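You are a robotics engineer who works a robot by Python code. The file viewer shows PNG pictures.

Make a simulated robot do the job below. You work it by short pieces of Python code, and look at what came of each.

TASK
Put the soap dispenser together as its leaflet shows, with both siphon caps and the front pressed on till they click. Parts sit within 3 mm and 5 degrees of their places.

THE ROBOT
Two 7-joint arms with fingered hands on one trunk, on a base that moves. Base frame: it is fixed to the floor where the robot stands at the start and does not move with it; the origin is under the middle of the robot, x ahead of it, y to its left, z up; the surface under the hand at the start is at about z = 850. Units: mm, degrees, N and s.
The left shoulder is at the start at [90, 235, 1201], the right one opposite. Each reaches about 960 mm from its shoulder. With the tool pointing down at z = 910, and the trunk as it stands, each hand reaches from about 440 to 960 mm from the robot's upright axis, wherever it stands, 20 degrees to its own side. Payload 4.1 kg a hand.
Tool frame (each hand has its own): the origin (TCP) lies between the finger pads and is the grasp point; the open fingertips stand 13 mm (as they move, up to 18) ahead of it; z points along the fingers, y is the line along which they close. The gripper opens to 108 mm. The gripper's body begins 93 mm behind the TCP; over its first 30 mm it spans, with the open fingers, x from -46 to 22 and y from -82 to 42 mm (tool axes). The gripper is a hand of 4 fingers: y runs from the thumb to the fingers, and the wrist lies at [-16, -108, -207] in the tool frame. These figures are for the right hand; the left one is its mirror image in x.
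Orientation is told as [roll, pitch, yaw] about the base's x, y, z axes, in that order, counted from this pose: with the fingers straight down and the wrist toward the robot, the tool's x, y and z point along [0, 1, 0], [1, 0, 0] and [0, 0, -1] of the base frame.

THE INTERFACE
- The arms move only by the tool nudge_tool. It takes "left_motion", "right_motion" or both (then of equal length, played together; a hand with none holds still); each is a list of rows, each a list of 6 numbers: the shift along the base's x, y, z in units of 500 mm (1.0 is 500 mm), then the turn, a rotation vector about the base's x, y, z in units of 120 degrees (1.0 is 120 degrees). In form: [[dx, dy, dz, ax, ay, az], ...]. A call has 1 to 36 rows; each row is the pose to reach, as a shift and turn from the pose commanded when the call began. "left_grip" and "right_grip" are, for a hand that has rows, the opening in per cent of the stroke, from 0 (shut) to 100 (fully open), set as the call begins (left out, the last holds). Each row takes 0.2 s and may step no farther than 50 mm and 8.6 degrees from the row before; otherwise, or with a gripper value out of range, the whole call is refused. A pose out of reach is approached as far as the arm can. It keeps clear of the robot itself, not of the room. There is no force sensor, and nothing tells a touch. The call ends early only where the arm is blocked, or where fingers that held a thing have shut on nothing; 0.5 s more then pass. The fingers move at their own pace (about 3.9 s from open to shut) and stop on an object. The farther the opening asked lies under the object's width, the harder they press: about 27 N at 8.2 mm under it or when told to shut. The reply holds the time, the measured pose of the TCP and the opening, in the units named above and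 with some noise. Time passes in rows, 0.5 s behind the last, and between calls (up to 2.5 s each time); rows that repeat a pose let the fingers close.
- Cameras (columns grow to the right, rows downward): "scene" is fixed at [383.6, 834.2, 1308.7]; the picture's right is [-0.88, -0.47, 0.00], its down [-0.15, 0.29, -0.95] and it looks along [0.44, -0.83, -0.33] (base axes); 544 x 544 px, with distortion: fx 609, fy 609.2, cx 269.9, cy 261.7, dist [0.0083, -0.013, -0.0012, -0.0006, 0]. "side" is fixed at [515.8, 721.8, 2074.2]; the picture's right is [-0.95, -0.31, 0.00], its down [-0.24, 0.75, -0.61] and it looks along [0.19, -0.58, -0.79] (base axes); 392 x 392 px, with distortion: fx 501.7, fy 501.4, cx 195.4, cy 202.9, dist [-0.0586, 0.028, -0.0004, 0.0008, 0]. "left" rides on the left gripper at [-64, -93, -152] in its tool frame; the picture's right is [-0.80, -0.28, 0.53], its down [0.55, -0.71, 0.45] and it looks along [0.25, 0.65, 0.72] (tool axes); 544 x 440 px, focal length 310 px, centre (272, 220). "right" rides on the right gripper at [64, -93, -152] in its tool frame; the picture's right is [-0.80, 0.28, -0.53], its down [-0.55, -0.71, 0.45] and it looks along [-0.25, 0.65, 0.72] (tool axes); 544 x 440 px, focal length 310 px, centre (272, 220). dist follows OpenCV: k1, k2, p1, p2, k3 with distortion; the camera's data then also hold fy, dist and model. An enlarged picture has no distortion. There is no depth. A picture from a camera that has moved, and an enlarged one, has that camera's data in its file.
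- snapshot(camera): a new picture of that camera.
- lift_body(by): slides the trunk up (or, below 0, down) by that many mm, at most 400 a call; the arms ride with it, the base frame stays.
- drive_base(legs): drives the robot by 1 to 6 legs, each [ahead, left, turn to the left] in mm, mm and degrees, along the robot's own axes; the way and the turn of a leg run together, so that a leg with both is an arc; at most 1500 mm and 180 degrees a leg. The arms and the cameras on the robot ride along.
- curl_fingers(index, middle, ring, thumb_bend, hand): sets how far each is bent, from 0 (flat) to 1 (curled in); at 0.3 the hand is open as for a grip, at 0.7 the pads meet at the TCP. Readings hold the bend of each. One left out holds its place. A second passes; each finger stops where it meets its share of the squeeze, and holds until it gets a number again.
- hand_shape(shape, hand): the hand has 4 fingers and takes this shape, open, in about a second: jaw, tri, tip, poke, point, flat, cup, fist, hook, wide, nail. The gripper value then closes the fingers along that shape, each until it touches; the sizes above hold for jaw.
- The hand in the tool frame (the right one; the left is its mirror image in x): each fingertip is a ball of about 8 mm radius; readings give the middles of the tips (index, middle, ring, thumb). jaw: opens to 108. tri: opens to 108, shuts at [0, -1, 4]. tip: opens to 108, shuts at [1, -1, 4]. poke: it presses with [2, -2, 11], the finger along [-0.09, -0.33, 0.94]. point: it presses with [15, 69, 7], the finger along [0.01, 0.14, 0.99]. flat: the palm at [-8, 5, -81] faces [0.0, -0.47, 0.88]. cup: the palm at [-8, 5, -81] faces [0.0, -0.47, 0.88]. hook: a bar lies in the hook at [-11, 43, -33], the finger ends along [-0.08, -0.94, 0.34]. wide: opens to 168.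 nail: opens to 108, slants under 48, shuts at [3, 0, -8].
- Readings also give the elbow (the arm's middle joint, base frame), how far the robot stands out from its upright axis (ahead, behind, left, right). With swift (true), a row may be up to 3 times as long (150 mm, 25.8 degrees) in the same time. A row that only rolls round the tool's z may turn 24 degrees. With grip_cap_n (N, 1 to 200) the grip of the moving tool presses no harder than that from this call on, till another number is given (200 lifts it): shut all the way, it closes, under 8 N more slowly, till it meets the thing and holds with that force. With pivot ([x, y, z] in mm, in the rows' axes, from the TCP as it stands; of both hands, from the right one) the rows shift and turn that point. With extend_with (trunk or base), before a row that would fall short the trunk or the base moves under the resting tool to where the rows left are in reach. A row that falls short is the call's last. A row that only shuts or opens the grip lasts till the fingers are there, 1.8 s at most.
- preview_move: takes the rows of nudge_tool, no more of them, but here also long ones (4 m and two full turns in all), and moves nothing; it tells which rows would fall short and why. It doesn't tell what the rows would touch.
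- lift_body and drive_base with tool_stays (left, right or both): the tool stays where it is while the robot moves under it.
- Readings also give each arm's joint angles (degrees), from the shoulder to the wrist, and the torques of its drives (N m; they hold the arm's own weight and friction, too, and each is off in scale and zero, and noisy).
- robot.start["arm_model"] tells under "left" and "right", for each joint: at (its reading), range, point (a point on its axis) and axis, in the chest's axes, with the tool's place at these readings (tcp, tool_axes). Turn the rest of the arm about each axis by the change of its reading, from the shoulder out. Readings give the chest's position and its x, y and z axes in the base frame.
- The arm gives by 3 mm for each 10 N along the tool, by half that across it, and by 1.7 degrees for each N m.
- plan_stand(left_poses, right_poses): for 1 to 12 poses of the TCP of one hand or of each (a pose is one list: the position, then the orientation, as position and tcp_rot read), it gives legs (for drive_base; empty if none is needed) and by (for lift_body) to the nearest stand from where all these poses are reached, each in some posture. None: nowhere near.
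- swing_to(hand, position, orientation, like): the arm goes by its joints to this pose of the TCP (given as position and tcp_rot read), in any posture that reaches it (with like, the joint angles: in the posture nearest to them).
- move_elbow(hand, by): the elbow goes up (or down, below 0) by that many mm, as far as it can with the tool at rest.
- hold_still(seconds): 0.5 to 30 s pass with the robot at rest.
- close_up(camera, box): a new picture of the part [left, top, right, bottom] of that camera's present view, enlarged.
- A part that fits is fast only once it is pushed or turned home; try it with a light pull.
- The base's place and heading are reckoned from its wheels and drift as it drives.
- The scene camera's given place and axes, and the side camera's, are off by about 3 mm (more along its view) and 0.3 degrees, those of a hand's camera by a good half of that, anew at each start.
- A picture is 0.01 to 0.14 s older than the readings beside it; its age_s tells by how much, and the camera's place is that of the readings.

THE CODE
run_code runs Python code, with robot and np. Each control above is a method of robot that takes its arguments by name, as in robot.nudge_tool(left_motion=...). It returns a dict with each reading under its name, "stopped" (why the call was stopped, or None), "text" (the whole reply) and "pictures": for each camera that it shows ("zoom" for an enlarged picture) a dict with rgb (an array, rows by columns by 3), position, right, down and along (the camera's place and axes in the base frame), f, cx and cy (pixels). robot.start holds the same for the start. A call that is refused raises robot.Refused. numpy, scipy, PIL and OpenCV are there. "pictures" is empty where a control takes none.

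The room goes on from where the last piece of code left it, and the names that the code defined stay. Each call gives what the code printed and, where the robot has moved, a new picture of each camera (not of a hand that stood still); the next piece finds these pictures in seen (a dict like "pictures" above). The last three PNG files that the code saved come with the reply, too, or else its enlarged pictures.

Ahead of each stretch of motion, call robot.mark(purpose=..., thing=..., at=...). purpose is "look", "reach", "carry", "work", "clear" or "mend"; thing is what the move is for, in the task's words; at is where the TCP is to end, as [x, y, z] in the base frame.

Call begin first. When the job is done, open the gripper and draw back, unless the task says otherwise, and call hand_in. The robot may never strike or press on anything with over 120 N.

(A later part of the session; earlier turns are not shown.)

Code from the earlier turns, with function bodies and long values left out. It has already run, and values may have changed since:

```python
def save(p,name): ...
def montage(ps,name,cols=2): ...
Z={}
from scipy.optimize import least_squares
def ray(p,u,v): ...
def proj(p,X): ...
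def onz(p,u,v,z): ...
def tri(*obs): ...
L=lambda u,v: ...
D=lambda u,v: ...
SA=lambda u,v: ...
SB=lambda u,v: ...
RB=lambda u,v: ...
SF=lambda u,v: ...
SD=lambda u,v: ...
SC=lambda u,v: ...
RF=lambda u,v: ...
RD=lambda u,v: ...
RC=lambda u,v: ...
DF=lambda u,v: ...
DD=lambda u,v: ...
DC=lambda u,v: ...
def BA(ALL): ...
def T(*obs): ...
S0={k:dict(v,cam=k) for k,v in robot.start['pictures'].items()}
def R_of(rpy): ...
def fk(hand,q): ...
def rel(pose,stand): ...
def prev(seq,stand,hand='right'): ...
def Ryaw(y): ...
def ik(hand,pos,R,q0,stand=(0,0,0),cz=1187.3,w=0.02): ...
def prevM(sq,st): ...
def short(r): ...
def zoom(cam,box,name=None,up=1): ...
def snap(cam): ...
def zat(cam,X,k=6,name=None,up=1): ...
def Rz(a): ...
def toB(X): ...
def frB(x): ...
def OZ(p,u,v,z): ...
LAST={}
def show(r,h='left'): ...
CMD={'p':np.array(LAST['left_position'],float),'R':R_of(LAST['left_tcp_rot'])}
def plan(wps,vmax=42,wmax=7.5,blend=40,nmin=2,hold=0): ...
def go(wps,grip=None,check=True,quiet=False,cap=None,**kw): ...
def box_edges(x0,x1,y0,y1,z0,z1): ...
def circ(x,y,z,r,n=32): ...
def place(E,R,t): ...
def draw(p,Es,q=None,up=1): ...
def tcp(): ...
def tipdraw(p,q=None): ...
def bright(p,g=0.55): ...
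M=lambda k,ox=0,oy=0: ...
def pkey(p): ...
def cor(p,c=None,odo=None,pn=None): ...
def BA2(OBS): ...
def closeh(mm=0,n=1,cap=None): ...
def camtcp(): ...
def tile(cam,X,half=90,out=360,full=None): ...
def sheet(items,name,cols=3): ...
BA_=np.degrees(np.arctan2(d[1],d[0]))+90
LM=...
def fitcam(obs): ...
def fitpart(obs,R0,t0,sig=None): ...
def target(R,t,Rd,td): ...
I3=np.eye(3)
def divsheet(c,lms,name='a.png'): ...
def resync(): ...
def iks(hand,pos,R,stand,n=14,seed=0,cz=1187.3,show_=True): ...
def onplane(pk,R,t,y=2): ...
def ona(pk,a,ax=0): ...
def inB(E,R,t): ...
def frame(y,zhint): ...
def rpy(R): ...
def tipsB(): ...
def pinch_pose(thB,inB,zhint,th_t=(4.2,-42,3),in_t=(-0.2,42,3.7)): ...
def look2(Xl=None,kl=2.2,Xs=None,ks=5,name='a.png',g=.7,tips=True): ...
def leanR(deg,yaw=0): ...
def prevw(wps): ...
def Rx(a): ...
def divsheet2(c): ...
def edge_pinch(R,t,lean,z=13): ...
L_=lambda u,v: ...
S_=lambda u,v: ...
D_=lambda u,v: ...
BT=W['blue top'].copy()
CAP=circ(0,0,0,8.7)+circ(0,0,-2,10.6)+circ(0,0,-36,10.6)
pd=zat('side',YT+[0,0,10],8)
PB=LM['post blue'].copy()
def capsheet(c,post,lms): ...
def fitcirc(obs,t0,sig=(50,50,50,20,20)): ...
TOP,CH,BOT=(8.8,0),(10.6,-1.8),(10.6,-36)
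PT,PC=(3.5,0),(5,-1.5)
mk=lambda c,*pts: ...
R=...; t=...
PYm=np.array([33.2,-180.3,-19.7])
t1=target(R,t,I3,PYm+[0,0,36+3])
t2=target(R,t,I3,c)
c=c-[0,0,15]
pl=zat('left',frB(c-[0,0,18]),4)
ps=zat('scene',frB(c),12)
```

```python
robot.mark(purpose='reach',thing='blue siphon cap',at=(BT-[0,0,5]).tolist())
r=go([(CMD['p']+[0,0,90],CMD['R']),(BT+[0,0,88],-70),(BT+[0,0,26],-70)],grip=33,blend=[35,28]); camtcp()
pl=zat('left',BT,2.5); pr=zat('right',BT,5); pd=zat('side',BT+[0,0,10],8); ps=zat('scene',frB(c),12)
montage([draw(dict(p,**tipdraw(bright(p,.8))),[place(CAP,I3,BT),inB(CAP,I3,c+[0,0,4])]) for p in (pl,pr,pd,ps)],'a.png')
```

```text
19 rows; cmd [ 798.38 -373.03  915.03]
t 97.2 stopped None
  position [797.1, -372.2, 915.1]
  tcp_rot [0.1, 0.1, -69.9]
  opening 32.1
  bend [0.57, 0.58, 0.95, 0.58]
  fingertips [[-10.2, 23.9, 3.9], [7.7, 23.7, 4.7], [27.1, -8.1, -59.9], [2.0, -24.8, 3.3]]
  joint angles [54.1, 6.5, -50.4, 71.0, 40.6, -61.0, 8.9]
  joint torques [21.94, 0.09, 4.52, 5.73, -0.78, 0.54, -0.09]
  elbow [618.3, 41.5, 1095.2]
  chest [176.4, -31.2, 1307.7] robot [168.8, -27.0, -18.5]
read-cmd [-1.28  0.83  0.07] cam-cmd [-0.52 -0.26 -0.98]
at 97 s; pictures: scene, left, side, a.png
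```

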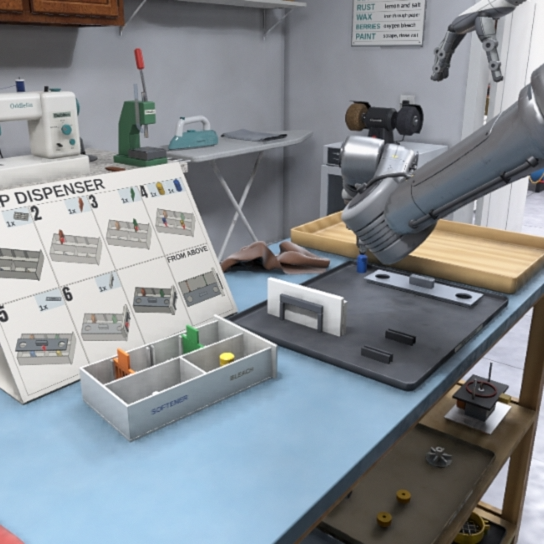

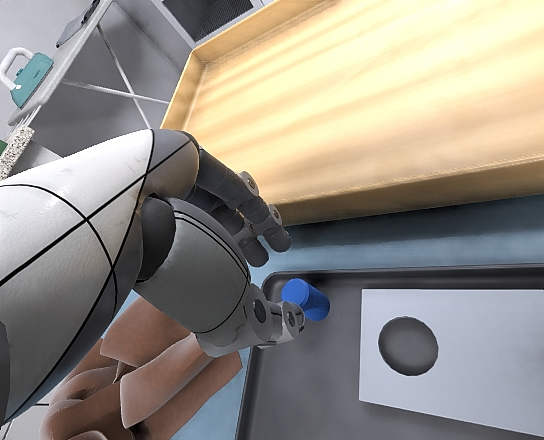

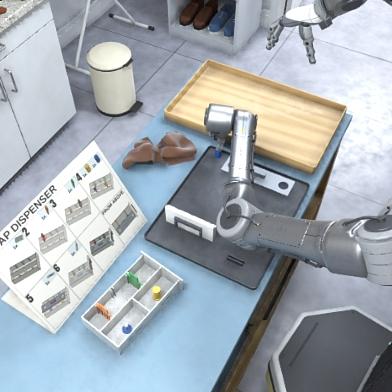

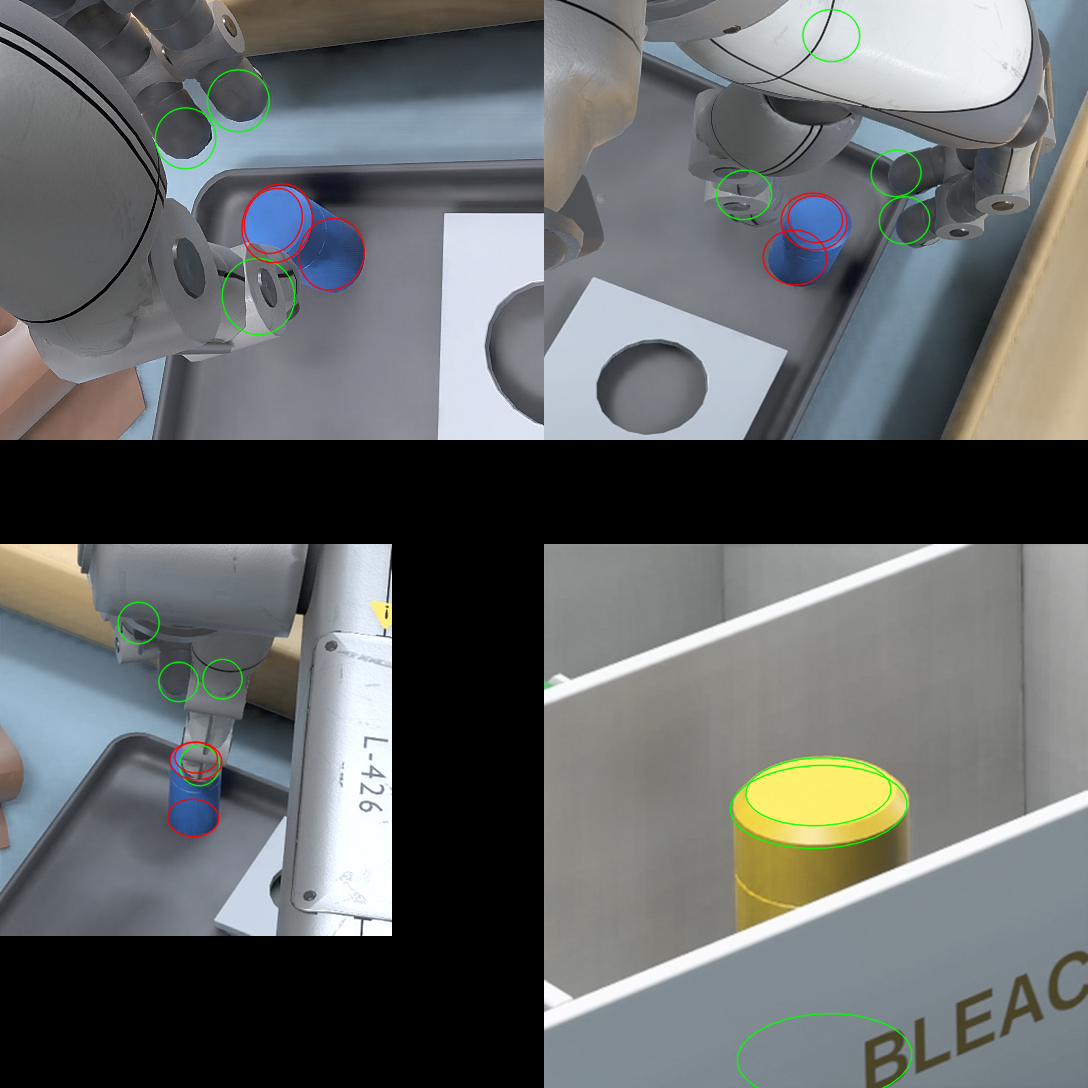

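```python
Z['l8_cov']=zoom('left',[340,270,544,435]); Z['r8_cov']=zat('right',[653,-324,865],2.4); Z['r8_h']=zat('right',[653,-324,870],8)
r=go([(BT+[0.3,1.7,-5.5],-70)],grip=29,vmax=12,quiet=True); camtcp()
r=closeh(0,cap=5)
assert 11<LAST['left_opening']<22
p1=zat('left',BT,3)
c=PB+[0,0,36+10]; tcap=toB(BT)
tg=target(I3,tcap,Rz(-35),c); print(tg[0],rpy(tg[1]))
robot.mark(purpose='carry',thing='blue siphon cap',at=(tg[0]-[0,0,33]).tolist())
r=go([(CMD['p']+[0,5,105],CMD['R']),([tg[0][0],tg[0][1],985],tg[1]),tg],vmax=38,blend=[45,32]); camtcp()
A=capsheet(c,PB,['post blue','cross near','rear near top'])
```

```text
read-cmd [-1.58  0.43 -0.03] cam-cmd [-1.42  0.14 -0.78]
t 100.0 stopped None
  position [797.0, -371.1, 883.6]
  tcp_rot [0.1, 0.1, -69.9]
  opening 14.6
  bend [0.66, 0.66, 0.98, 0.63]
  fingertips [[-10.1, 11.4, 3.2], [9.1, 14.4, 4.4], [27.0, -7.4, -65.2], [0.4, -16.6, 2.6]]
  joint angles [52.6, 5.6, -51.3, 67.6, 40.0, -57.5, 7.3]
  joint torques [21.38, -0.27, 4.14, 6.8, -0.81, 0.54, -0.14]
  elbow [608.4, 37.7, 1086.6]
  chest [176.4, -31.2, 1307.7] robot [168.8, -27.0, -18.5]
[847.48 284.53 921.14] [   0.    0. -105.]
24 rows; cmd [847.48 284.53 921.14]
t 105.9 stopped None
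  position [847.6, 285.2, 921.4]
  tcp_rot [0.2, 0.1, -104.7]
  opening 11.5
  bend [0.66, 0.65, 1.0, 0.64]
  fingertips [[-10.3, 12.1, 5.2], [9.1, 14.4, 4.4], [27.3, -6.2, -68.7], [0.4, -16.6, 2.6]]
  joint angles [21.9, 63.6, -15.1, 81.7, 102.0, -87.1, -80.7]
  joint torques [13.86, 18.57, 6.37, 3.28, 0.24, -0.05, -0.07]
  elbow [548.2, 444.2, 1159.7]
  chest [175.8, -27.8, 1306.6] robot [168.8, -27.0, -18.5]
read-cmd [0.12 0.67 0.26] cam-cmd [-0.2  -0.32 -0.07]
at 106 s; pictures: scene, left, side, a.png
```

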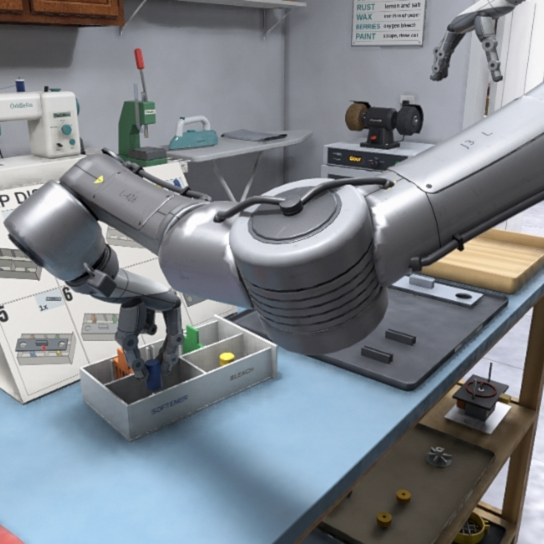

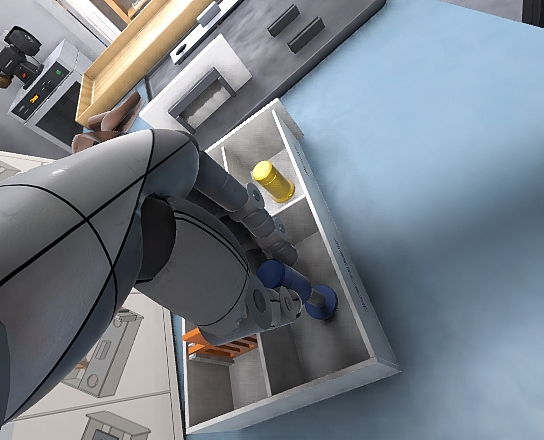

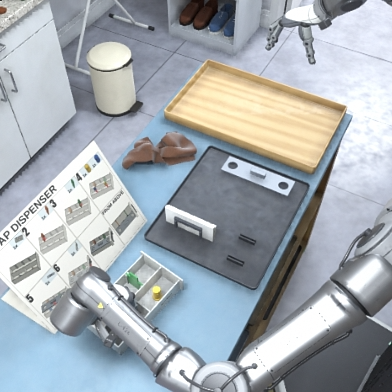

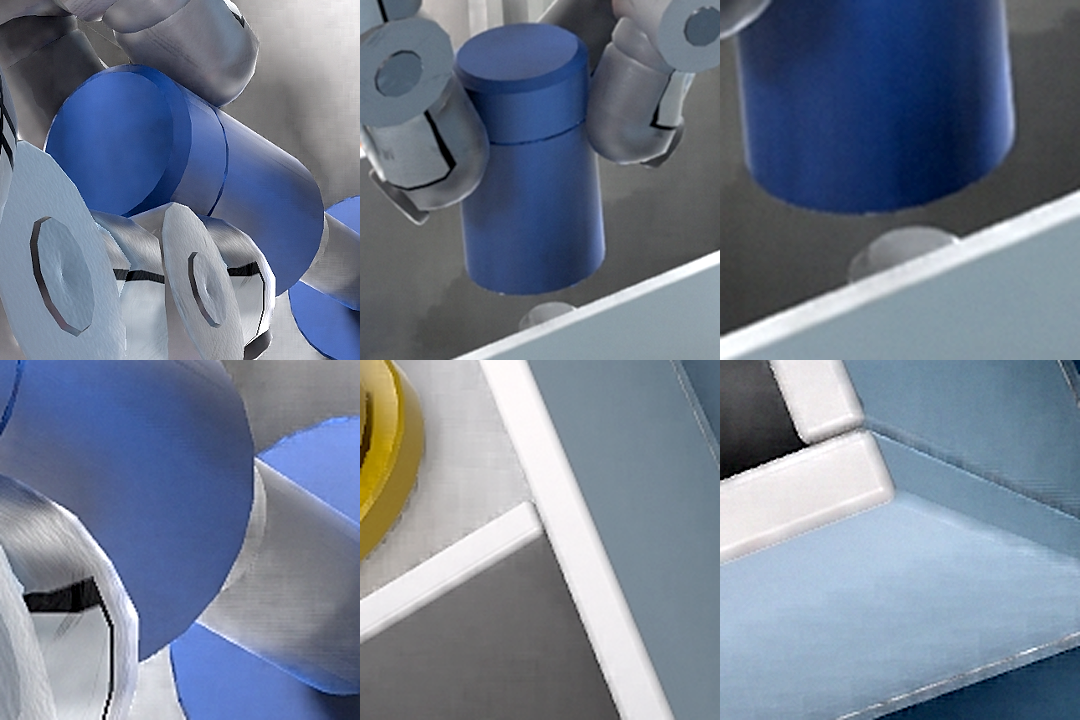

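```python
fitcam([('cross near',A(535,513)),('rear near top',A(891,493))])
BOT=(10.6,-35.3)
R,t=fitcirc(mk(TOP,(172,145),(160,95),(145,198),(525,23),(515,80),(579,44),(462,60))+mk(CH,(191,135),(130,65),(46,145),(588,58))+mk(BOT,(255,465),(237,565),(195,622),(226,372),(870,213),(746,158),(1016,133),(800,207),(960,191)),c)
bt=R@[0,0,-36]+t; print('bottom',bt)
_,tp_=fitcirc(mk(PC,(266,510),(245,572),(257,462),(847,272))+mk(PT,(915,226),(955,236)),PB,sig=(5,5,.3,.01,.01))
PBm=np.r_[(tp_[:2]+PB[:2])/2,-19.7]
assert np.linalg.norm(bt[:2]-PBm[:2])<4
t1=target(R,t,I3,PBm+[0,0,36+3]); c=PBm+[0,0,36-12]; t2=target(R,t,I3,c)
Z['l9_y']=zat('left',frB(PYm+[0,0,-10]),6)
r=go([t1,t2],vmax=4,blend=1.5); camtcp()
pl=zat('left',frB(c-[0,0,15]),3.5); ps=zat('scene',frB(c-[0,0,5]),10)
montage([draw(bright(p,.6),[inB(CAP,I3,c)]) for p in (pl,ps)]+[Z['l9_y']],'a.png')
```

```text
cam fix [ 0.16  1.59 -0.51 -0.02  0.02  0.02] res px [ 0. -0. -0.  0.]
t [ 35.42 -59.1   24.44] tilt [0.03 1.17] res [-2.  0. -1. -4.  1. -2.  2.  2. -1. -2.  3.  1. -3. -0.  2. -1.  1. -2. -0. -0.] sd [0.16 0.16 0.16 0.28 0.26]
bottom [ 34.69 -59.08 -11.55]
t [ 33.08 -60.15 -19.91] tilt [-0.  0.] res [ 2. -4.  1.  0.  1. -4.] sd [0.12 0.13 0.2  0.01 0.01]
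8 rows; cmd [845.12 284.39 900.97]
t 107.8 stopped None
  position [844.6, 284.8, 898.8]
  tcp_rot [1.1, -0.1, -104.9]
  opening 11.5
  bend [0.66, 0.65, 1.0, 0.64]
  fingertips [[-10.3, 12.1, 5.2], [9.1, 14.4, 4.4], [27.3, -6.2, -68.7], [0.4, -16.6, 2.6]]
  joint angles [20.6, 62.3, -15.3, 81.1, 100.8, -85.3, -82.6]
  joint torques [14.65, 18.28, 6.44, 3.27, 0.25, -0.01, -0.06]
  elbow [541.1, 445.7, 1151.8]
  chest [175.8, -27.8, 1306.6] robot [168.8, -27.0, -18.5]
read-cmd [-0.52  0.41 -2.17] cam-cmd [-0.75 -2.34 -1.55]
at 108 s; pictures: scene, left, side, a.png
```

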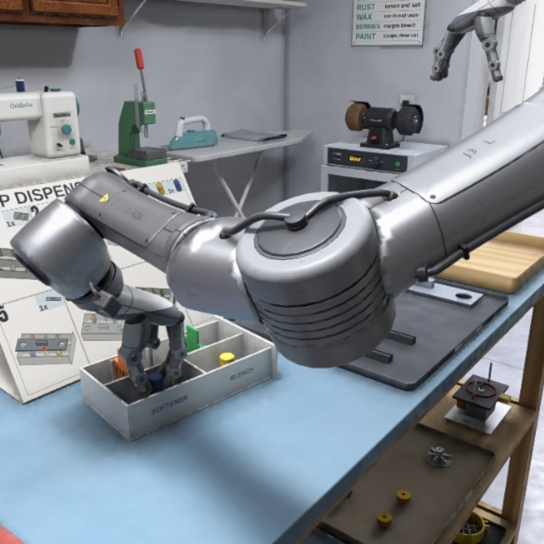

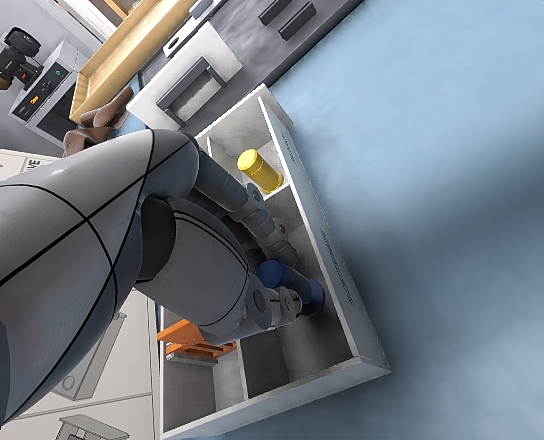

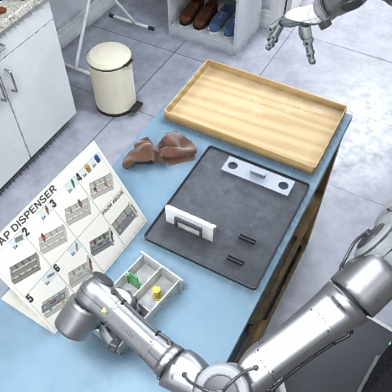

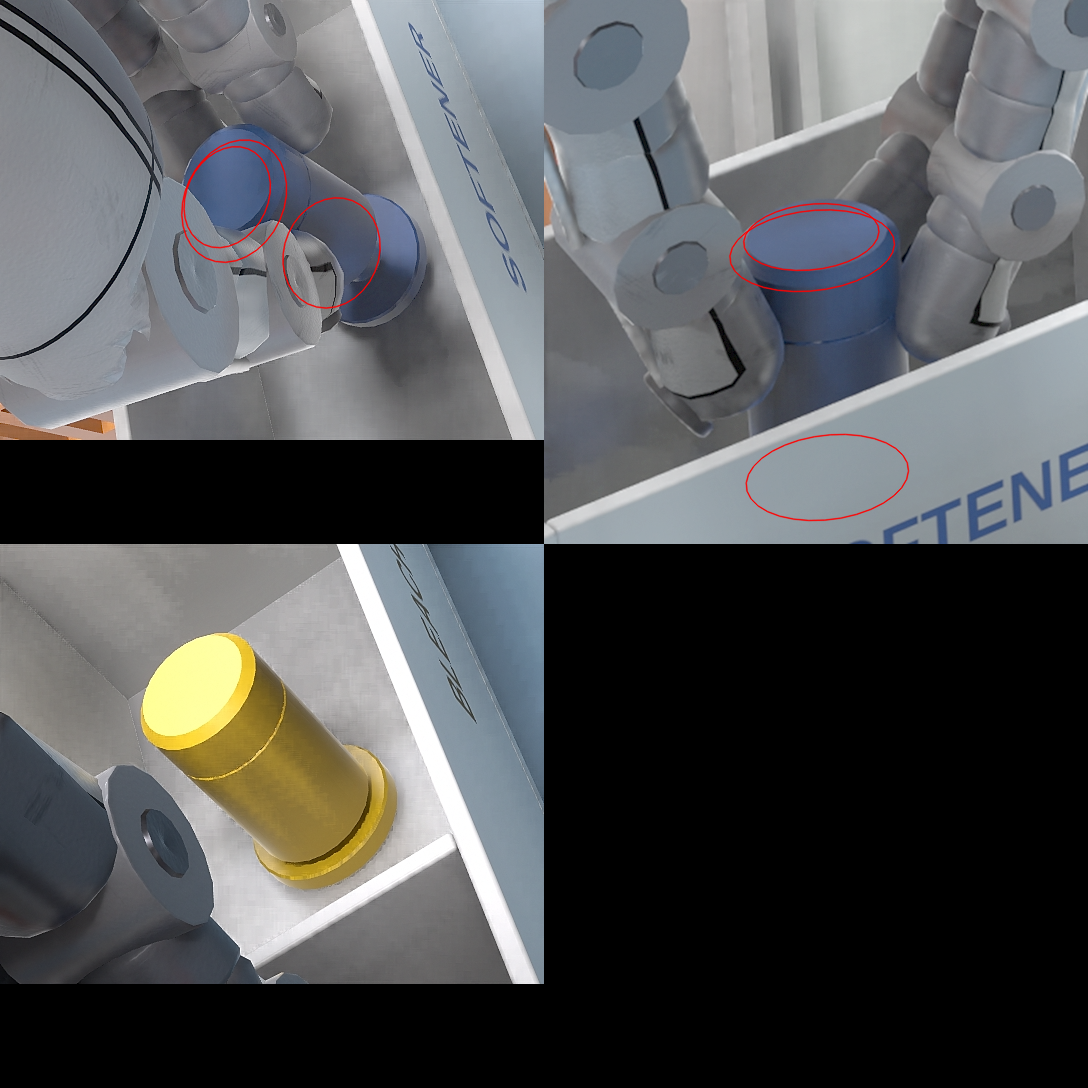

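```python
r=go([(CMD['p']+[0.3,0.8,-10.5],CMD['R'])],vmax=5,quiet=True)
robot.mark(purpose='clear',thing='blue siphon cap',at=(CMD['p']+[0,0,45]).tolist())
r=closeh(28,cap=200); assert LAST['left_opening']>19
Rk=Ryaw(-100); pk=frB(np.r_[PBm[:2],-6.7])-Rk@np.array([-2,-2,11.])
r=go([(CMD['p']+[0,0,30],CMD['R']),(pk+[0,0,30],Rk)],vmax=20,blend=8,quiet=True)
robot.mark(purpose='reach',thing='blue siphon cap',at=pk.tolist())
r=robot.hand_shape(shape='poke',hand='left')
r=go([(pk+[0,0,5],Rk)],vmax=12); camtcp(); print(tipsB())
cb=np.r_[PBm[:2],-6.7]
pl=zat('left',frB(cb),3); ps=zat('scene',frB(cb+[0,0,10]),9)
montage([draw(dict(p,**tipdraw(bright(p,.7))),[inB(CAP,I3,cb)]) for p in (pl,ps)],'a.png')
```

```text
t 110.6 stopped None
  position [844.9, 284.7, 889.9]
  tcp_rot [1.2, 0.0, -104.8]
  opening 26.4
  bend [0.59, 0.59, 0.96, 0.6]
  fingertips [[-8.6, 22.4, 4.8], [10.6, 21.2, 5.5], [26.4, -8.4, -61.0], [0.2, -22.6, 3.0]]
  joint angles [20.5, 61.6, -15.7, 80.0, 100.2, -84.9, -83.7]
  joint torques [14.12, 17.7, 6.62, 3.29, 0.29, -0.15, -0.09]
  elbow [543.2, 443.3, 1147.6]
  chest [175.8, -27.8, 1306.6] robot [168.7, -27.0, -18.5]
5 rows; cmd [847.75 280.92 909.69]
t 114.9 stopped None
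  position [846.7, 280.6, 907.7]
  tcp_rot [0.0, -0.1, -100.0]
  opening 0.0
  bend [0.71, 0.93, 0.95, 1.0]
  fingertips [[-2.8, 0.0, 2.7], [9.7, -3.6, -49.7], [26.7, -8.3, -59.9], [-6.1, -2.7, -44.0]]
  joint angles [20.5, 63.6, -15.6, 82.6, 101.5, -82.9, -77.1]
  joint torques [13.45, 18.22, 6.5, 3.58, 0.2, -0.03, -0.04]
  elbow [541.9, 450.8, 1157.8]
  chest [177.1, -28.0, 1306.1] robot [168.8, -27.0, -18.5]
read-cmd [-1.05 -0.32 -1.99] cam-cmd [-0.65  0.25 -1.03]
[[ 31.85 -62.79   4.61]
 [ 43.56 -57.06  57.  ]
 [ 59.52 -49.56  67.19]
 [ 28.13 -60.6   51.3 ]]
at 115 s; pictures: scene, left, side, a.png
```

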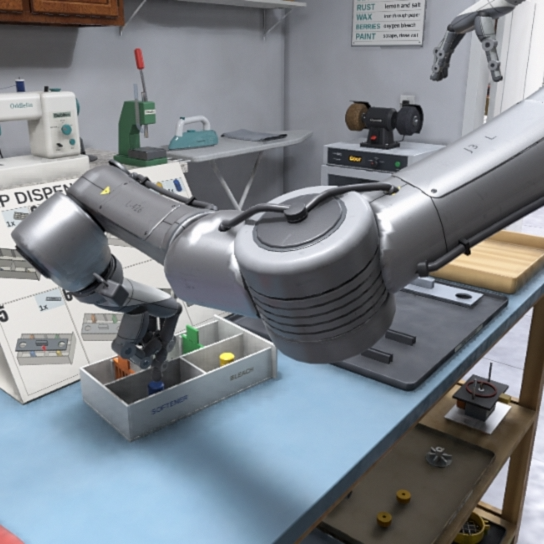

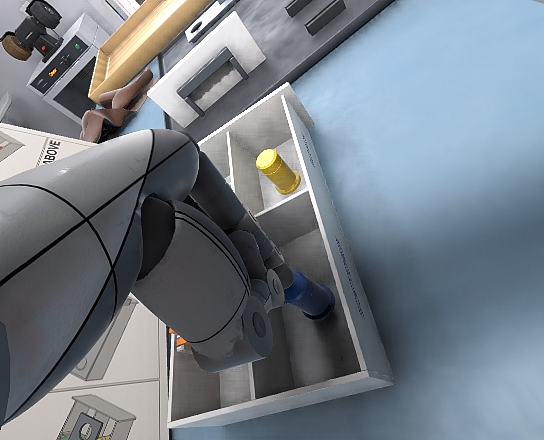

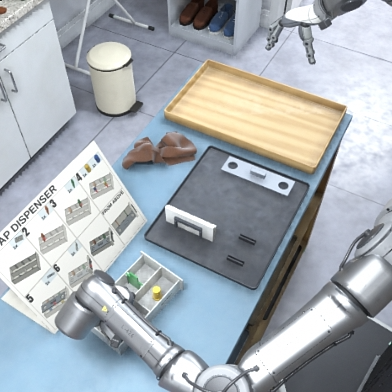

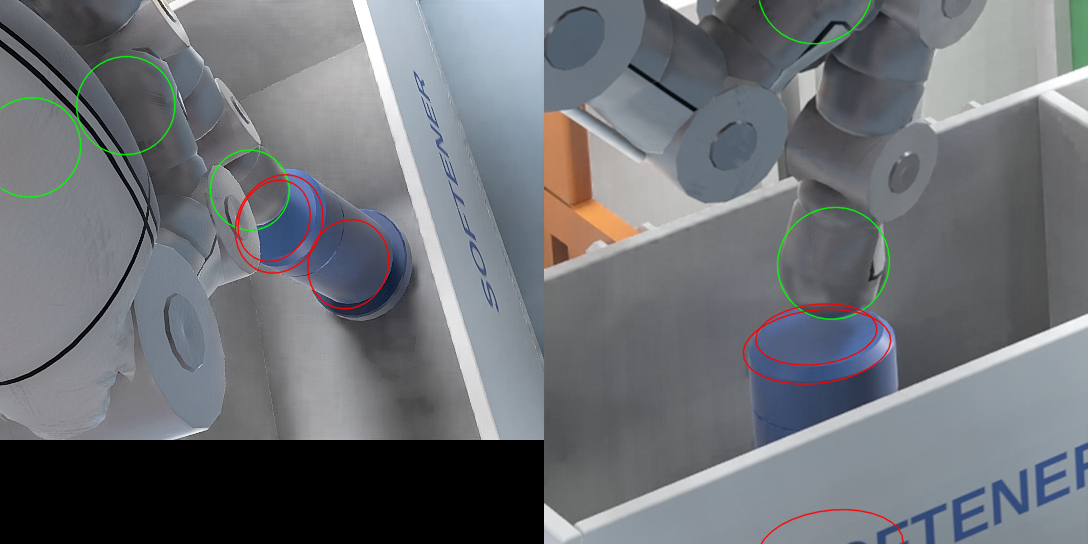

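```python
def force(tau0):
    q=LAST['left_joint angles']; t0=fk('left',q)[0]; J=np.array([(fk('left',np.array(q)+0.1*np.eye(7)[i])[0]-t0)/np.radians(.1)/1000 for i in range(7)])
    F=np.linalg.lstsq(J,np.array(LAST['left_joint torques'])-tau0,rcond=None)[0]; print('force on the world (chest axes)',F); return F
tau0=np.array(LAST['left_joint torques'])
pk2=pk+Rz(BA_)@np.array([0.8,2.2,0])
robot.mark(purpose='work',thing='blue siphon cap',at=(pk2-[0,0,8.5]).tolist())
r=go([(pk2+[0,0,3],Rk),(pk2-[0,0,8.5],Rk)],vmax=3,blend=1); camtcp(); force(tau0); print(tipsB())
def capview(cb):
    pl=zat('left',frB(cb-[0,0,18]),4.5); ps=zat('scene',frB(cb+[0,0,5]),12)
    montage([bright(pl,.6),draw(bright(ps,.7),[inB(CAP,I3,cb),inB(CAP,I3,cb-[0,0,4])])],'a.png'); return pl,ps
pl,ps=capview(cb)
```

```text
8 rows; cmd [849.24 282.72 896.19]
t 117.0 stopped None
  position [848.8, 280.8, 903.9]
  tcp_rot [0.1, -0.2, -100.0]
  opening 0.0
  bend [0.72, 0.93, 0.95, 1.0]
  fingertips [[-2.8, -3.4, 2.5], [9.7, -3.6, -49.7], [26.7, -8.3, -59.9], [-6.1, -2.7, -44.0]]
  joint angles [21.0, 62.8, -15.9, 81.2, 101.1, -83.0, -77.9]
  joint torques [6.89, 13.63, 0.64, 0.0, -1.62, -0.03, -0.39]
  elbow [545.1, 446.6, 1152.4]
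  chest [173.5, -30.1, 1305.9] robot [168.7, -27.0, -18.5]
read-cmd [-0.44 -1.92  7.71] cam-cmd [-1.93 -3.96  7.74]
force on the world (chest axes) [  3.58   2.3  -18.73]
[[ 33.2  -58.55   0.99]
 [ 45.37 -56.09  53.21]
 [ 61.31 -48.58  63.42]
 [ 29.95 -59.64  47.49]]
at 117 s; pictures: scene, left, side, a.png
```

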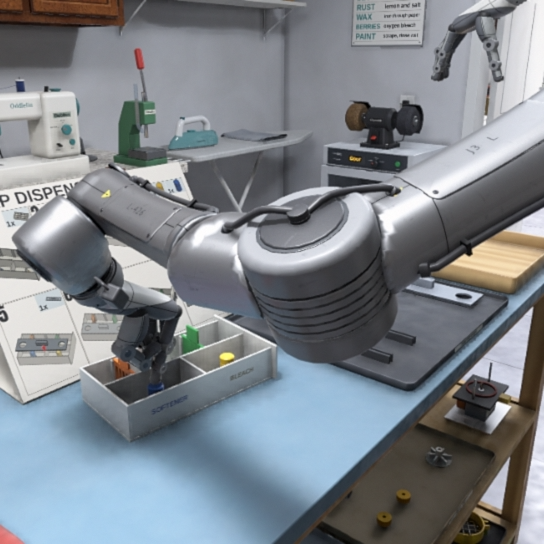

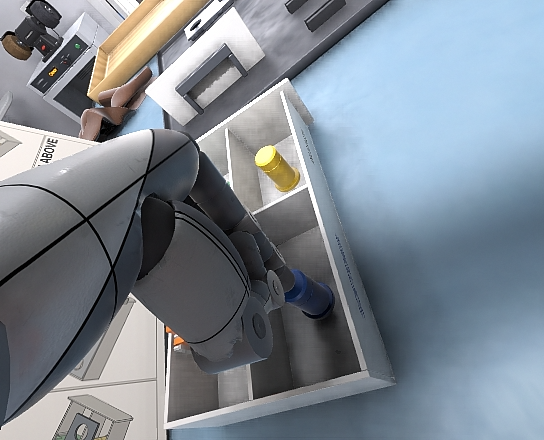

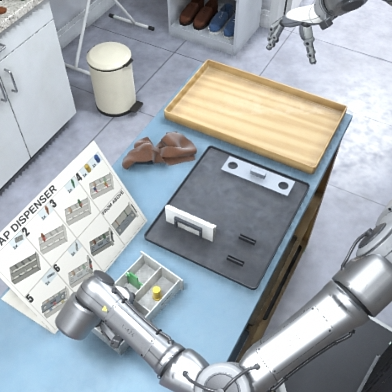

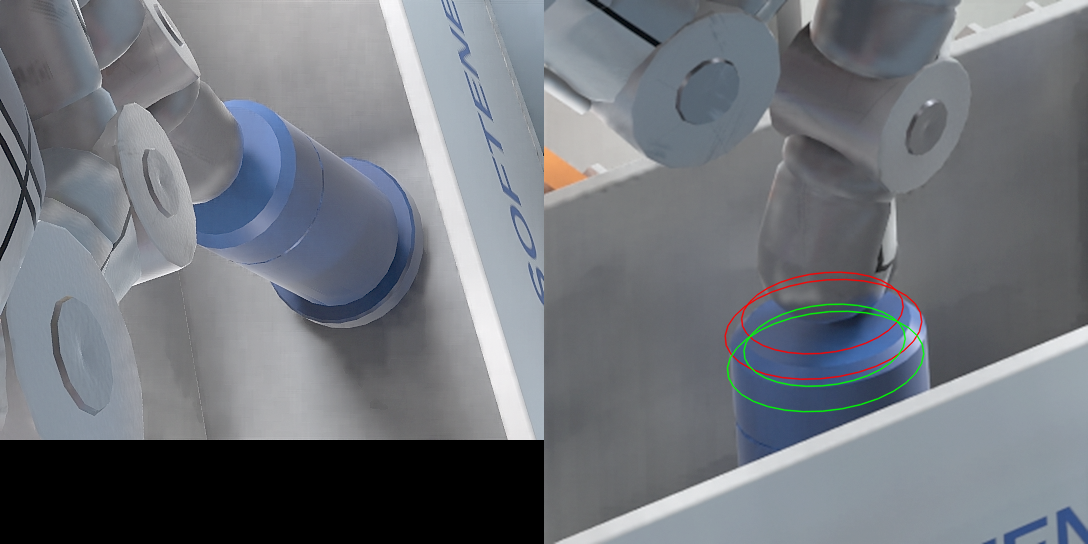

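```python
def ring(picks,xy,r0,z0,sxy=.01):
    def res(x): return np.r_[[np.hypot(*(ona(p,x[1],2)[:2]-xy-x[2:]))-x[0] for p in picks],x[2:]/sxy*.1]
    s=least_squares(res,[r0,z0,0,0]); return s.x.round(2),s.fun.round(1)
y9=M('l9_y',0,544)
print('Y top',ring([y9(*p) for p in [(210,634),(241,660),(220,712),(175,736),(144,708),(165,662)]],PYm[:2],8.8,-7))
print('Y bottom',ring([y9(*p) for p in [(369,790),(360,820),(335,848),(298,863),(272,853)]],PYm[:2],10.6,-42))
print('Y disc top',ring([y9(*p) for p in [(355,745),(380,762),(386,790),(372,830),(340,862),(295,880),(262,866),(254,845)]],PYm[:2],14,-45))
print('Y disc bot',ring([y9(*p) for p in [(397,800),(385,840),(350,875),(310,890)]],PYm[:2],14,-48))
py=M('l_py',544,440)
print('disc top',ring([py(*p) for p in [(860,629),(915,655),(938,700),(742,725),(760,678),(752,760)]],PYm[:2],14,-45))
A=sheet([('left',frB(LM['cross near'])),('left',frB(LM['rear near top'])),('left',frB(np.r_[PBm[:2],-45]),160),('scene',frB(cb),55),('left',frB(np.r_[PYm[:2],-45]),120),('scene',frB(np.r_[PYm[:2],-7]),55)],'a.png')
```

```text
Y top (array([ 9.02, -6.9 ,  0.01,  0.  ]), array([-0.1, -0.6,  0.1,  0.4,  0.4, -0.2,  0.1,  0. ]))
Y bottom (array([ 10.84, -42.67,   0.01,   0.  ]), array([-0.5, -0.1,  0.2,  0.5,  0. ,  0.1,  0. ]))
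Y disc top (array([ 12.98, -44.11,   0.02,   0.01]), array([-0.5, -0.3, -0.3, -0.2, -0.1,  0.7,  0.6,  0.1,  0.2,  0.1]))
Y disc bot (array([ 13.21, -47.62,   0.01,   0.  ]), array([-0.4, -0. ,  0.1,  0.4,  0.1,  0. ]))
disc top (array([ 12.84, -44.29,  -0.  ,   0.01]), array([ 0.2, -0.4, -0.2,  0.2, -0.2,  0.3, -0. ,  0.1]))
at 117 s; pictures: a.png
```

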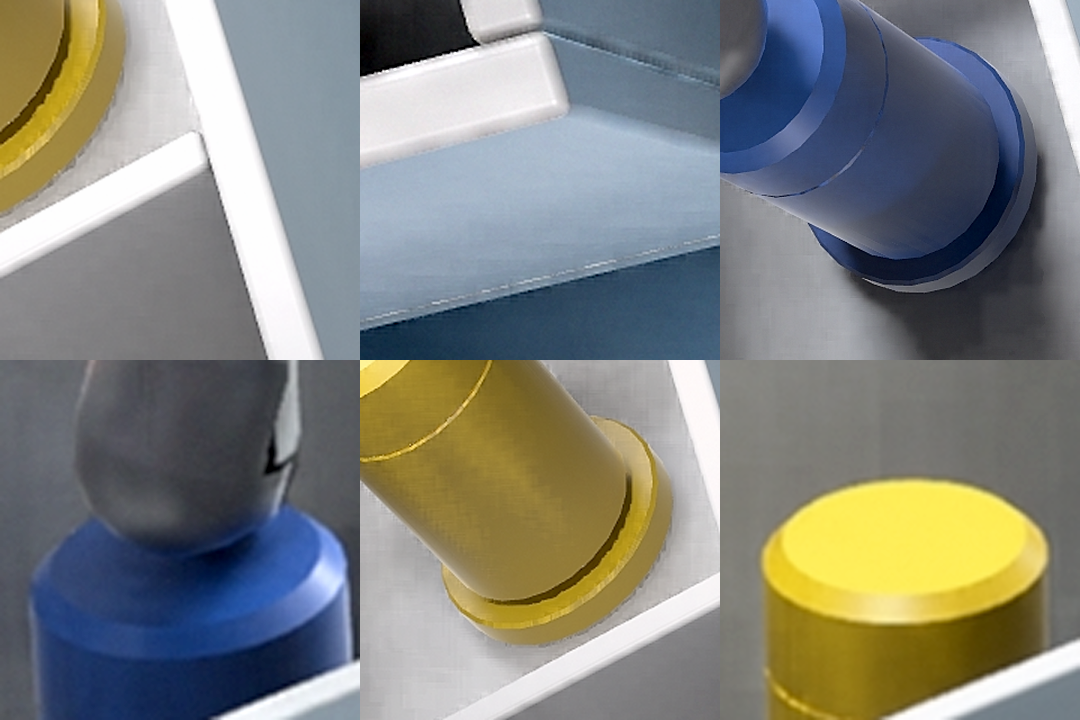

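```python
fitcam([('cross near',A(202,143)),('rear near top',A(566,106))])
print('B bottom',ring([A(*p) for p in [(999,150),(993,190),(970,232),(935,254),(895,258),(990,112)]],PBm[:2],10.6,-42))
print('B disc top',ring([A(*p) for p in [(925,38),(985,62),(1016,110),(1023,160),(1003,222),(955,270),(895,285),(840,265),(812,230)]],PBm[:2],13,-44))
print('Y bottom',ring([A(*p) for p in [(627,480),(615,525),(580,570),(535,595),(495,601)]],PYm[:2],10.6,-42))
print('Y disc top',ring([A(*p) for p in [(600,418),(640,440),(655,485),(635,550),(580,605),(510,629),(460,610),(442,575)]],PYm[:2],13,-44))
print('B top',ring([A(*p) for p in [(48,590),(160,626),(260,605),(321,548),(80,532)]],PBm[:2],9,-7))
print('Y top',ring([A(*p) for p in [(783,540),(900,594),(1027,532),(910,479)]],PYm[:2],9,-7))
```

```text
cam fix [-1.22  2.14 -1.09 -0.02 -0.02  0.01] res px [-0. -0. -0.  1.]
B bottom (array([ 10.35, -44.63,   0.01,   0.01]), array([-0.3, -0.1,  0.3,  0.3,  0.2, -0.5,  0.1,  0.1]))
B disc top (array([ 12.96, -44.27,   0.01,   0.01]), array([-0.4, -0.3, -0.3, -0.1, -0. ,  0.2,  0.3,  0.4,  0.2,  0.1,  0.1]))
Y bottom (array([ 11.04, -42.23,   0.01,   0.  ]), array([-0.7, -0.3,  0.2,  0.3,  0.5,  0.1,  0. ]))
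Y disc top (array([ 12.88, -44.55,   0.03,   0.01]), array([-0.4, -0.6, -0.5, -0.1,  0.1,  0.5,  0.5,  0.6,  0.3,  0.1]))
B top (array([ 8.82, -8.2 , -0.  , -0.  ]), array([ 0.4, -0.2, -0.2,  0.5, -0.4, -0. , -0. ]))
Y top (array([ 9.06, -6.69, -0.  , -0.01]), array([-0.4,  0. ,  0.3,  0. , -0. , -0.1]))
at 117 s; pictures: none, as the robot has not moved
```

```python
t0_=A.ts[3]
r=go([(pk2+Rz(BA_)@np.array([0,0.8,-12]),Rk)],vmax=3); camtcp(); force(tau0); print(tipsB())
t1_=tile('scene',frB(cb),55); montage([t0_,t1_],'a.png')
```

```text
4 rows; cmd [849.51 283.47 892.69]
t 118.3 stopped None
  position [848.8, 280.8, 904.0]
  tcp_rot [0.1, -0.2, -100.0]
  opening 0.0
  bend [0.72, 0.93, 0.95, 1.0]
  fingertips [[-2.8, -1.0, 1.6], [9.7, -3.6, -49.7], [26.7, -8.3, -59.9], [-6.1, -2.7, -44.0]]
  joint angles [21.2, 62.7, -16.0, 80.7, 101.2, -83.1, -78.2]
  joint torques [4.4, 12.74, -0.6, -0.99, -2.45, 0.15, -0.56]
  elbow [543.1, 446.7, 1151.8]
  chest [172.0, -30.2, 1307.5] robot [168.7, -27.0, -18.5]
read-cmd [-0.71 -2.67 11.31] cam-cmd [-2.1  -4.52 11.14]
force on the world (chest axes) [  4.29   3.79 -24.03]
[[ 33.6  -60.91   2.  ]
 [ 45.37 -56.09  53.31]
 [ 61.31 -48.58  63.52]
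 [ 29.95 -59.64  47.59]]
at 118 s; pictures: scene, side, a.png
```

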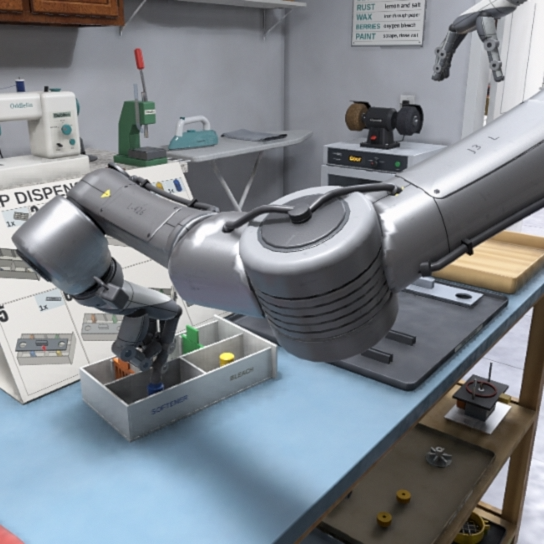

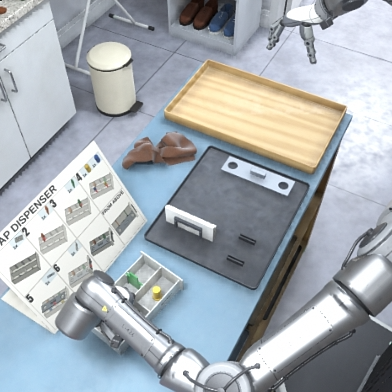

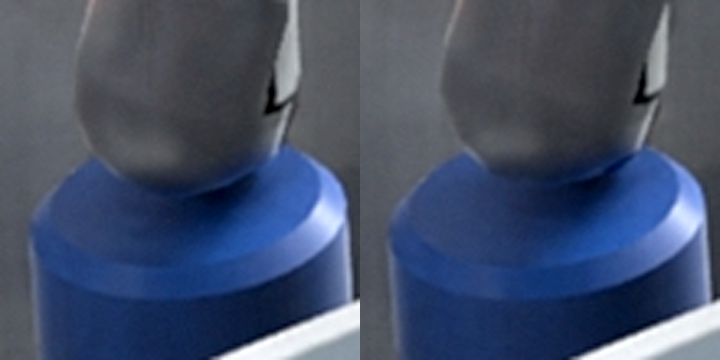

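```python
py2=pk2+Rz(BA_)@np.r_[PYm[:2]-PBm[:2],0]; cy=np.r_[PYm[:2],-6.7]
robot.mark(purpose='reach',thing='yellow siphon cap',at=py2.tolist())
r=go([(pk2+[0,0,30],Rk),(py2+[0,0,30],Rk),(py2+[0,0,5],Rk)],vmax=22,blend=14); camtcp(); tau0=np.array(LAST['left_joint torques']); tb=tipsB(); print(tb[0])
assert np.linalg.norm(tb[0,:2]-PYm[:2])<3.5
robot.mark(purpose='work',thing='yellow siphon cap',at=(py2-[0,0,10.5]).tolist())
r=go([(py2+Rz(BA_)@np.array([0,0.6,-10.5]),Rk)],vmax=3); camtcp(); force(tau0); print(tipsB()[0])
A=sheet([('scene',frB(cb),55),('scene',frB(np.r_[PYm[:2],-7]),55),('left',frB(np.r_[PYm[:2],-45]),160)],'a.png')
```

```text
11 rows; cmd [808.82 169.44 909.69]
t 121.0 stopped None
  position [808.5, 169.2, 909.4]
  tcp_rot [0.0, -0.1, -100.0]
  opening 0.0
  bend [0.71, 0.93, 0.95, 1.0]
  fingertips [[-3.5, -1.1, 3.3], [9.7, -3.6, -49.7], [26.7, -8.3, -59.9], [-6.1, -2.7, -44.0]]
  joint angles [19.1, 59.9, -19.1, 100.4, 94.3, -76.1, -59.6]
  joint torques [14.4, 15.02, 7.03, 4.01, 0.07, 0.18, -0.12]
  elbow [536.2, 438.4, 1129.2]
  chest [175.8, -29.6, 1306.3] robot [168.8, -27.0, -18.5]
read-cmd [-0.32 -0.24 -0.29] cam-cmd [-1.03 -2.68 -0.73]
[  32.45 -179.58    5.71]
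8 rows; cmd [809.02 170.01 894.19]
t 122.9 stopped None
  position [808.5, 166.3, 904.0]
  tcp_rot [0.1, -0.2, -99.9]
  opening 0.0
  bend [0.71, 0.93, 0.95, 1.0]
  fingertips [[-3.3, -2.1, 2.0], [9.7, -3.6, -49.7], [26.7, -8.3, -59.9], [-6.1, -4.0, -43.7]]
  joint angles [19.2, 59.2, -19.4, 99.4, 94.1, -75.8, -60.4]
  joint torques [3.98, 12.07, -0.59, -0.54, -1.78, -0.65, -0.55]
  elbow [537.1, 434.3, 1128.5]
  chest [173.5, -29.8, 1306.1] robot [168.7, -27.0, -18.5]
read-cmd [-0.52 -3.71  9.81] cam-cmd [-1.73 -2.77 10.64]
force on the world (chest axes) [  0.93   2.38 -22.9 ]
[  33.46 -181.3     1.59]
at 123 s; pictures: scene, left, side, a.png
```

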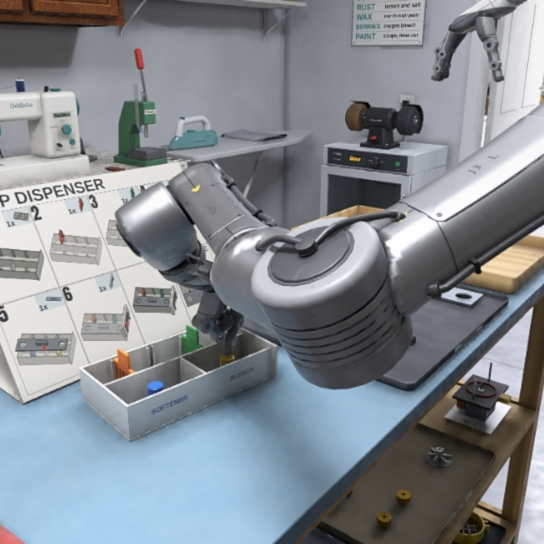

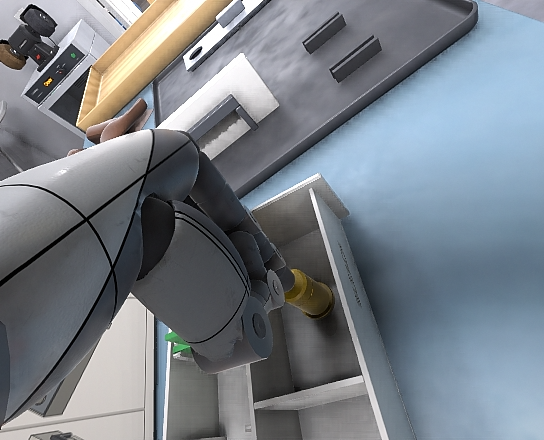

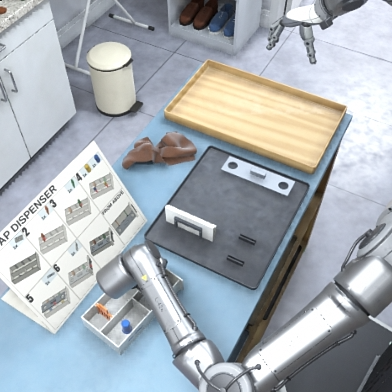

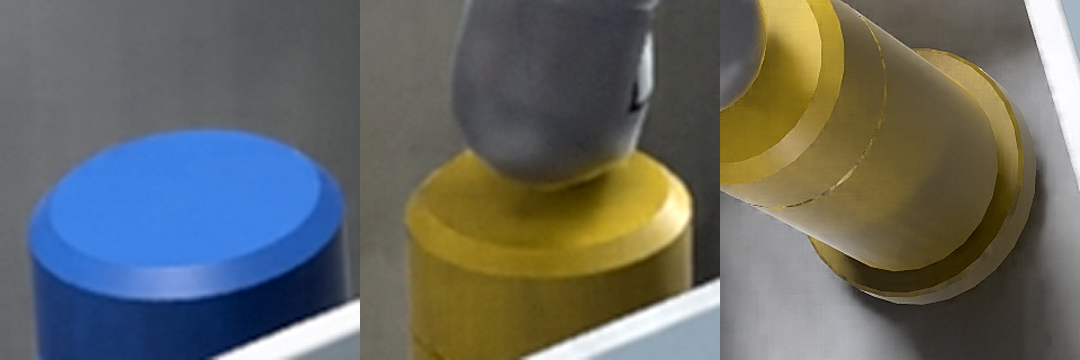

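```python
def cap_pose(Pm,yaw=-105):
    R=Ryaw(yaw); return frB(np.r_[Pm[:2],-8.2])-R@np.array([0.3,1.2,0])+[0.4,0.6,-4.5],R
pc,Rc=cap_pose(PYm)
robot.mark(purpose='reach',thing='yellow siphon cap',at=pc.tolist())
r=go([(pc+[0,0,45],Rc)],vmax=16,quiet=True)
r=robot.hand_shape(shape='tri',hand='left')
r=go([(pc+[0,0,38],Rc)],grip=28,nmin=9,quiet=True); print(LAST['left_opening'])
t_before=[tile('scene',frB(np.r_[PYm[:2],-7]),55),tile('scene',frB(LM['rear near bot']),55),tile('left',frB(np.r_[PYm[:2],-45]),160)]
montage(t_before,'a.png',3)
```

```text
27.9
at 129 s; pictures: scene, left, side, a.png
```

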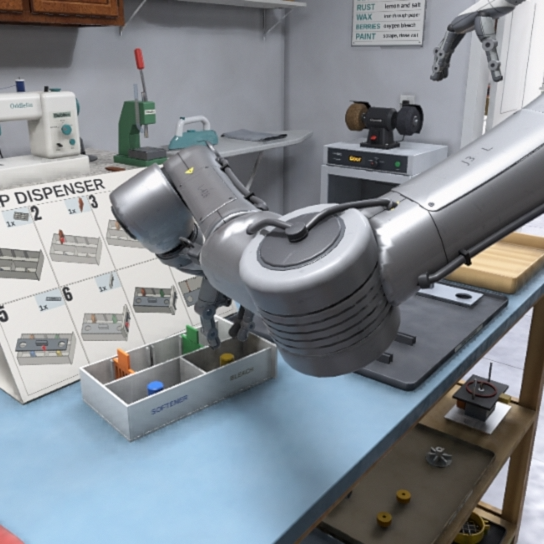

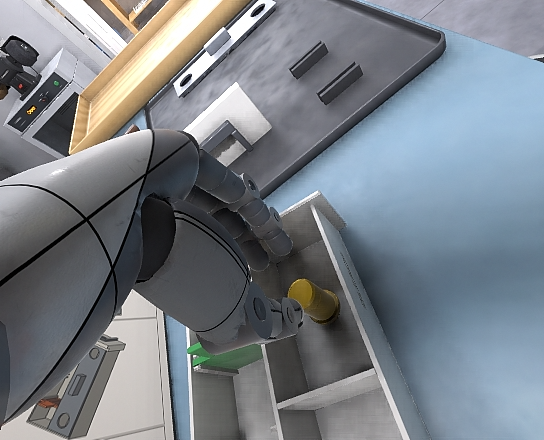

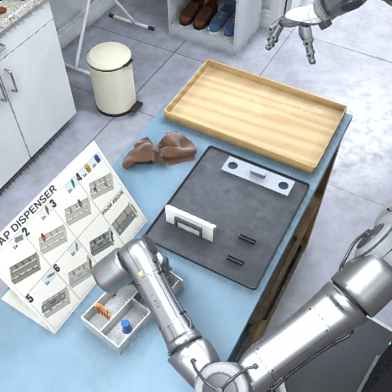

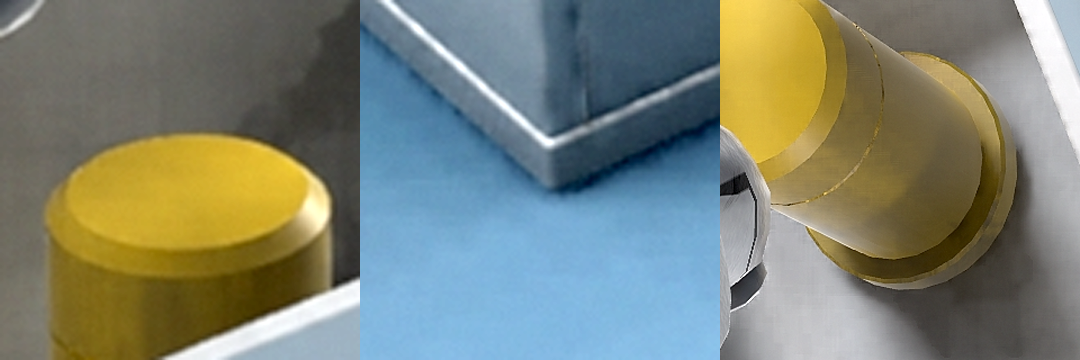

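```python
def pulltest(Pm,pc,Rc,ref):
    r=closeh(0,cap=4); tau0=np.array(LAST['left_joint torques'])
    a=[tile('scene',frB(np.r_[Pm[:2],-7]),70),tile('scene',frB(ref),70),tile('left',frB(np.r_[Pm[:2],-40]),190)]
    r=go([(pc+[0,0,4.5],Rc)],nmin=3,quiet=True); camtcp(); force(tau0)
    b=[tile('scene',frB(np.r_[Pm[:2],-7]),70),tile('scene',frB(ref),70),tile('left',frB(np.r_[Pm[:2],-40]),190)]
    montage(a+b,'a.png',3)
pc=pc+[-0.6,0,0]
r=go([(pc,Rc)],vmax=14,quiet=True)
robot.mark(purpose='work',thing='yellow siphon cap',at=(pc+[0,0,4.5]).tolist())
pulltest(PYm,pc,Rc,[-5,-236,-50])
```

```text
t 132.0 stopped None
  position [803.5, 172.0, 888.0]
  tcp_rot [0.2, -0.1, -104.7]
  opening 13.7
  bend [0.66, 0.65, 0.98, 0.64]
  fingertips [[-9.5, 13.8, 4.4], [8.3, 13.9, 3.9], [27.3, -6.6, -65.2], [0.1, -18.1, 2.8]]
  joint angles [19.3, 58.4, -20.5, 97.5, 94.7, -77.6, -66.1]
  joint torques [13.11, 15.37, 6.28, 3.6, 0.28, -0.03, -0.07]
  elbow [534.9, 433.8, 1123.3]
  chest [175.6, -29.5, 1306.5] robot [168.8, -27.0, -18.5]
read-cmd [-0.93 -0.09 -2.49] cam-cmd [-0.99  0.6  -3.  ]
force on the world (chest axes) [-0.49 -0.73  3.99]
at 133 s; pictures: scene, left, side, a.png
```

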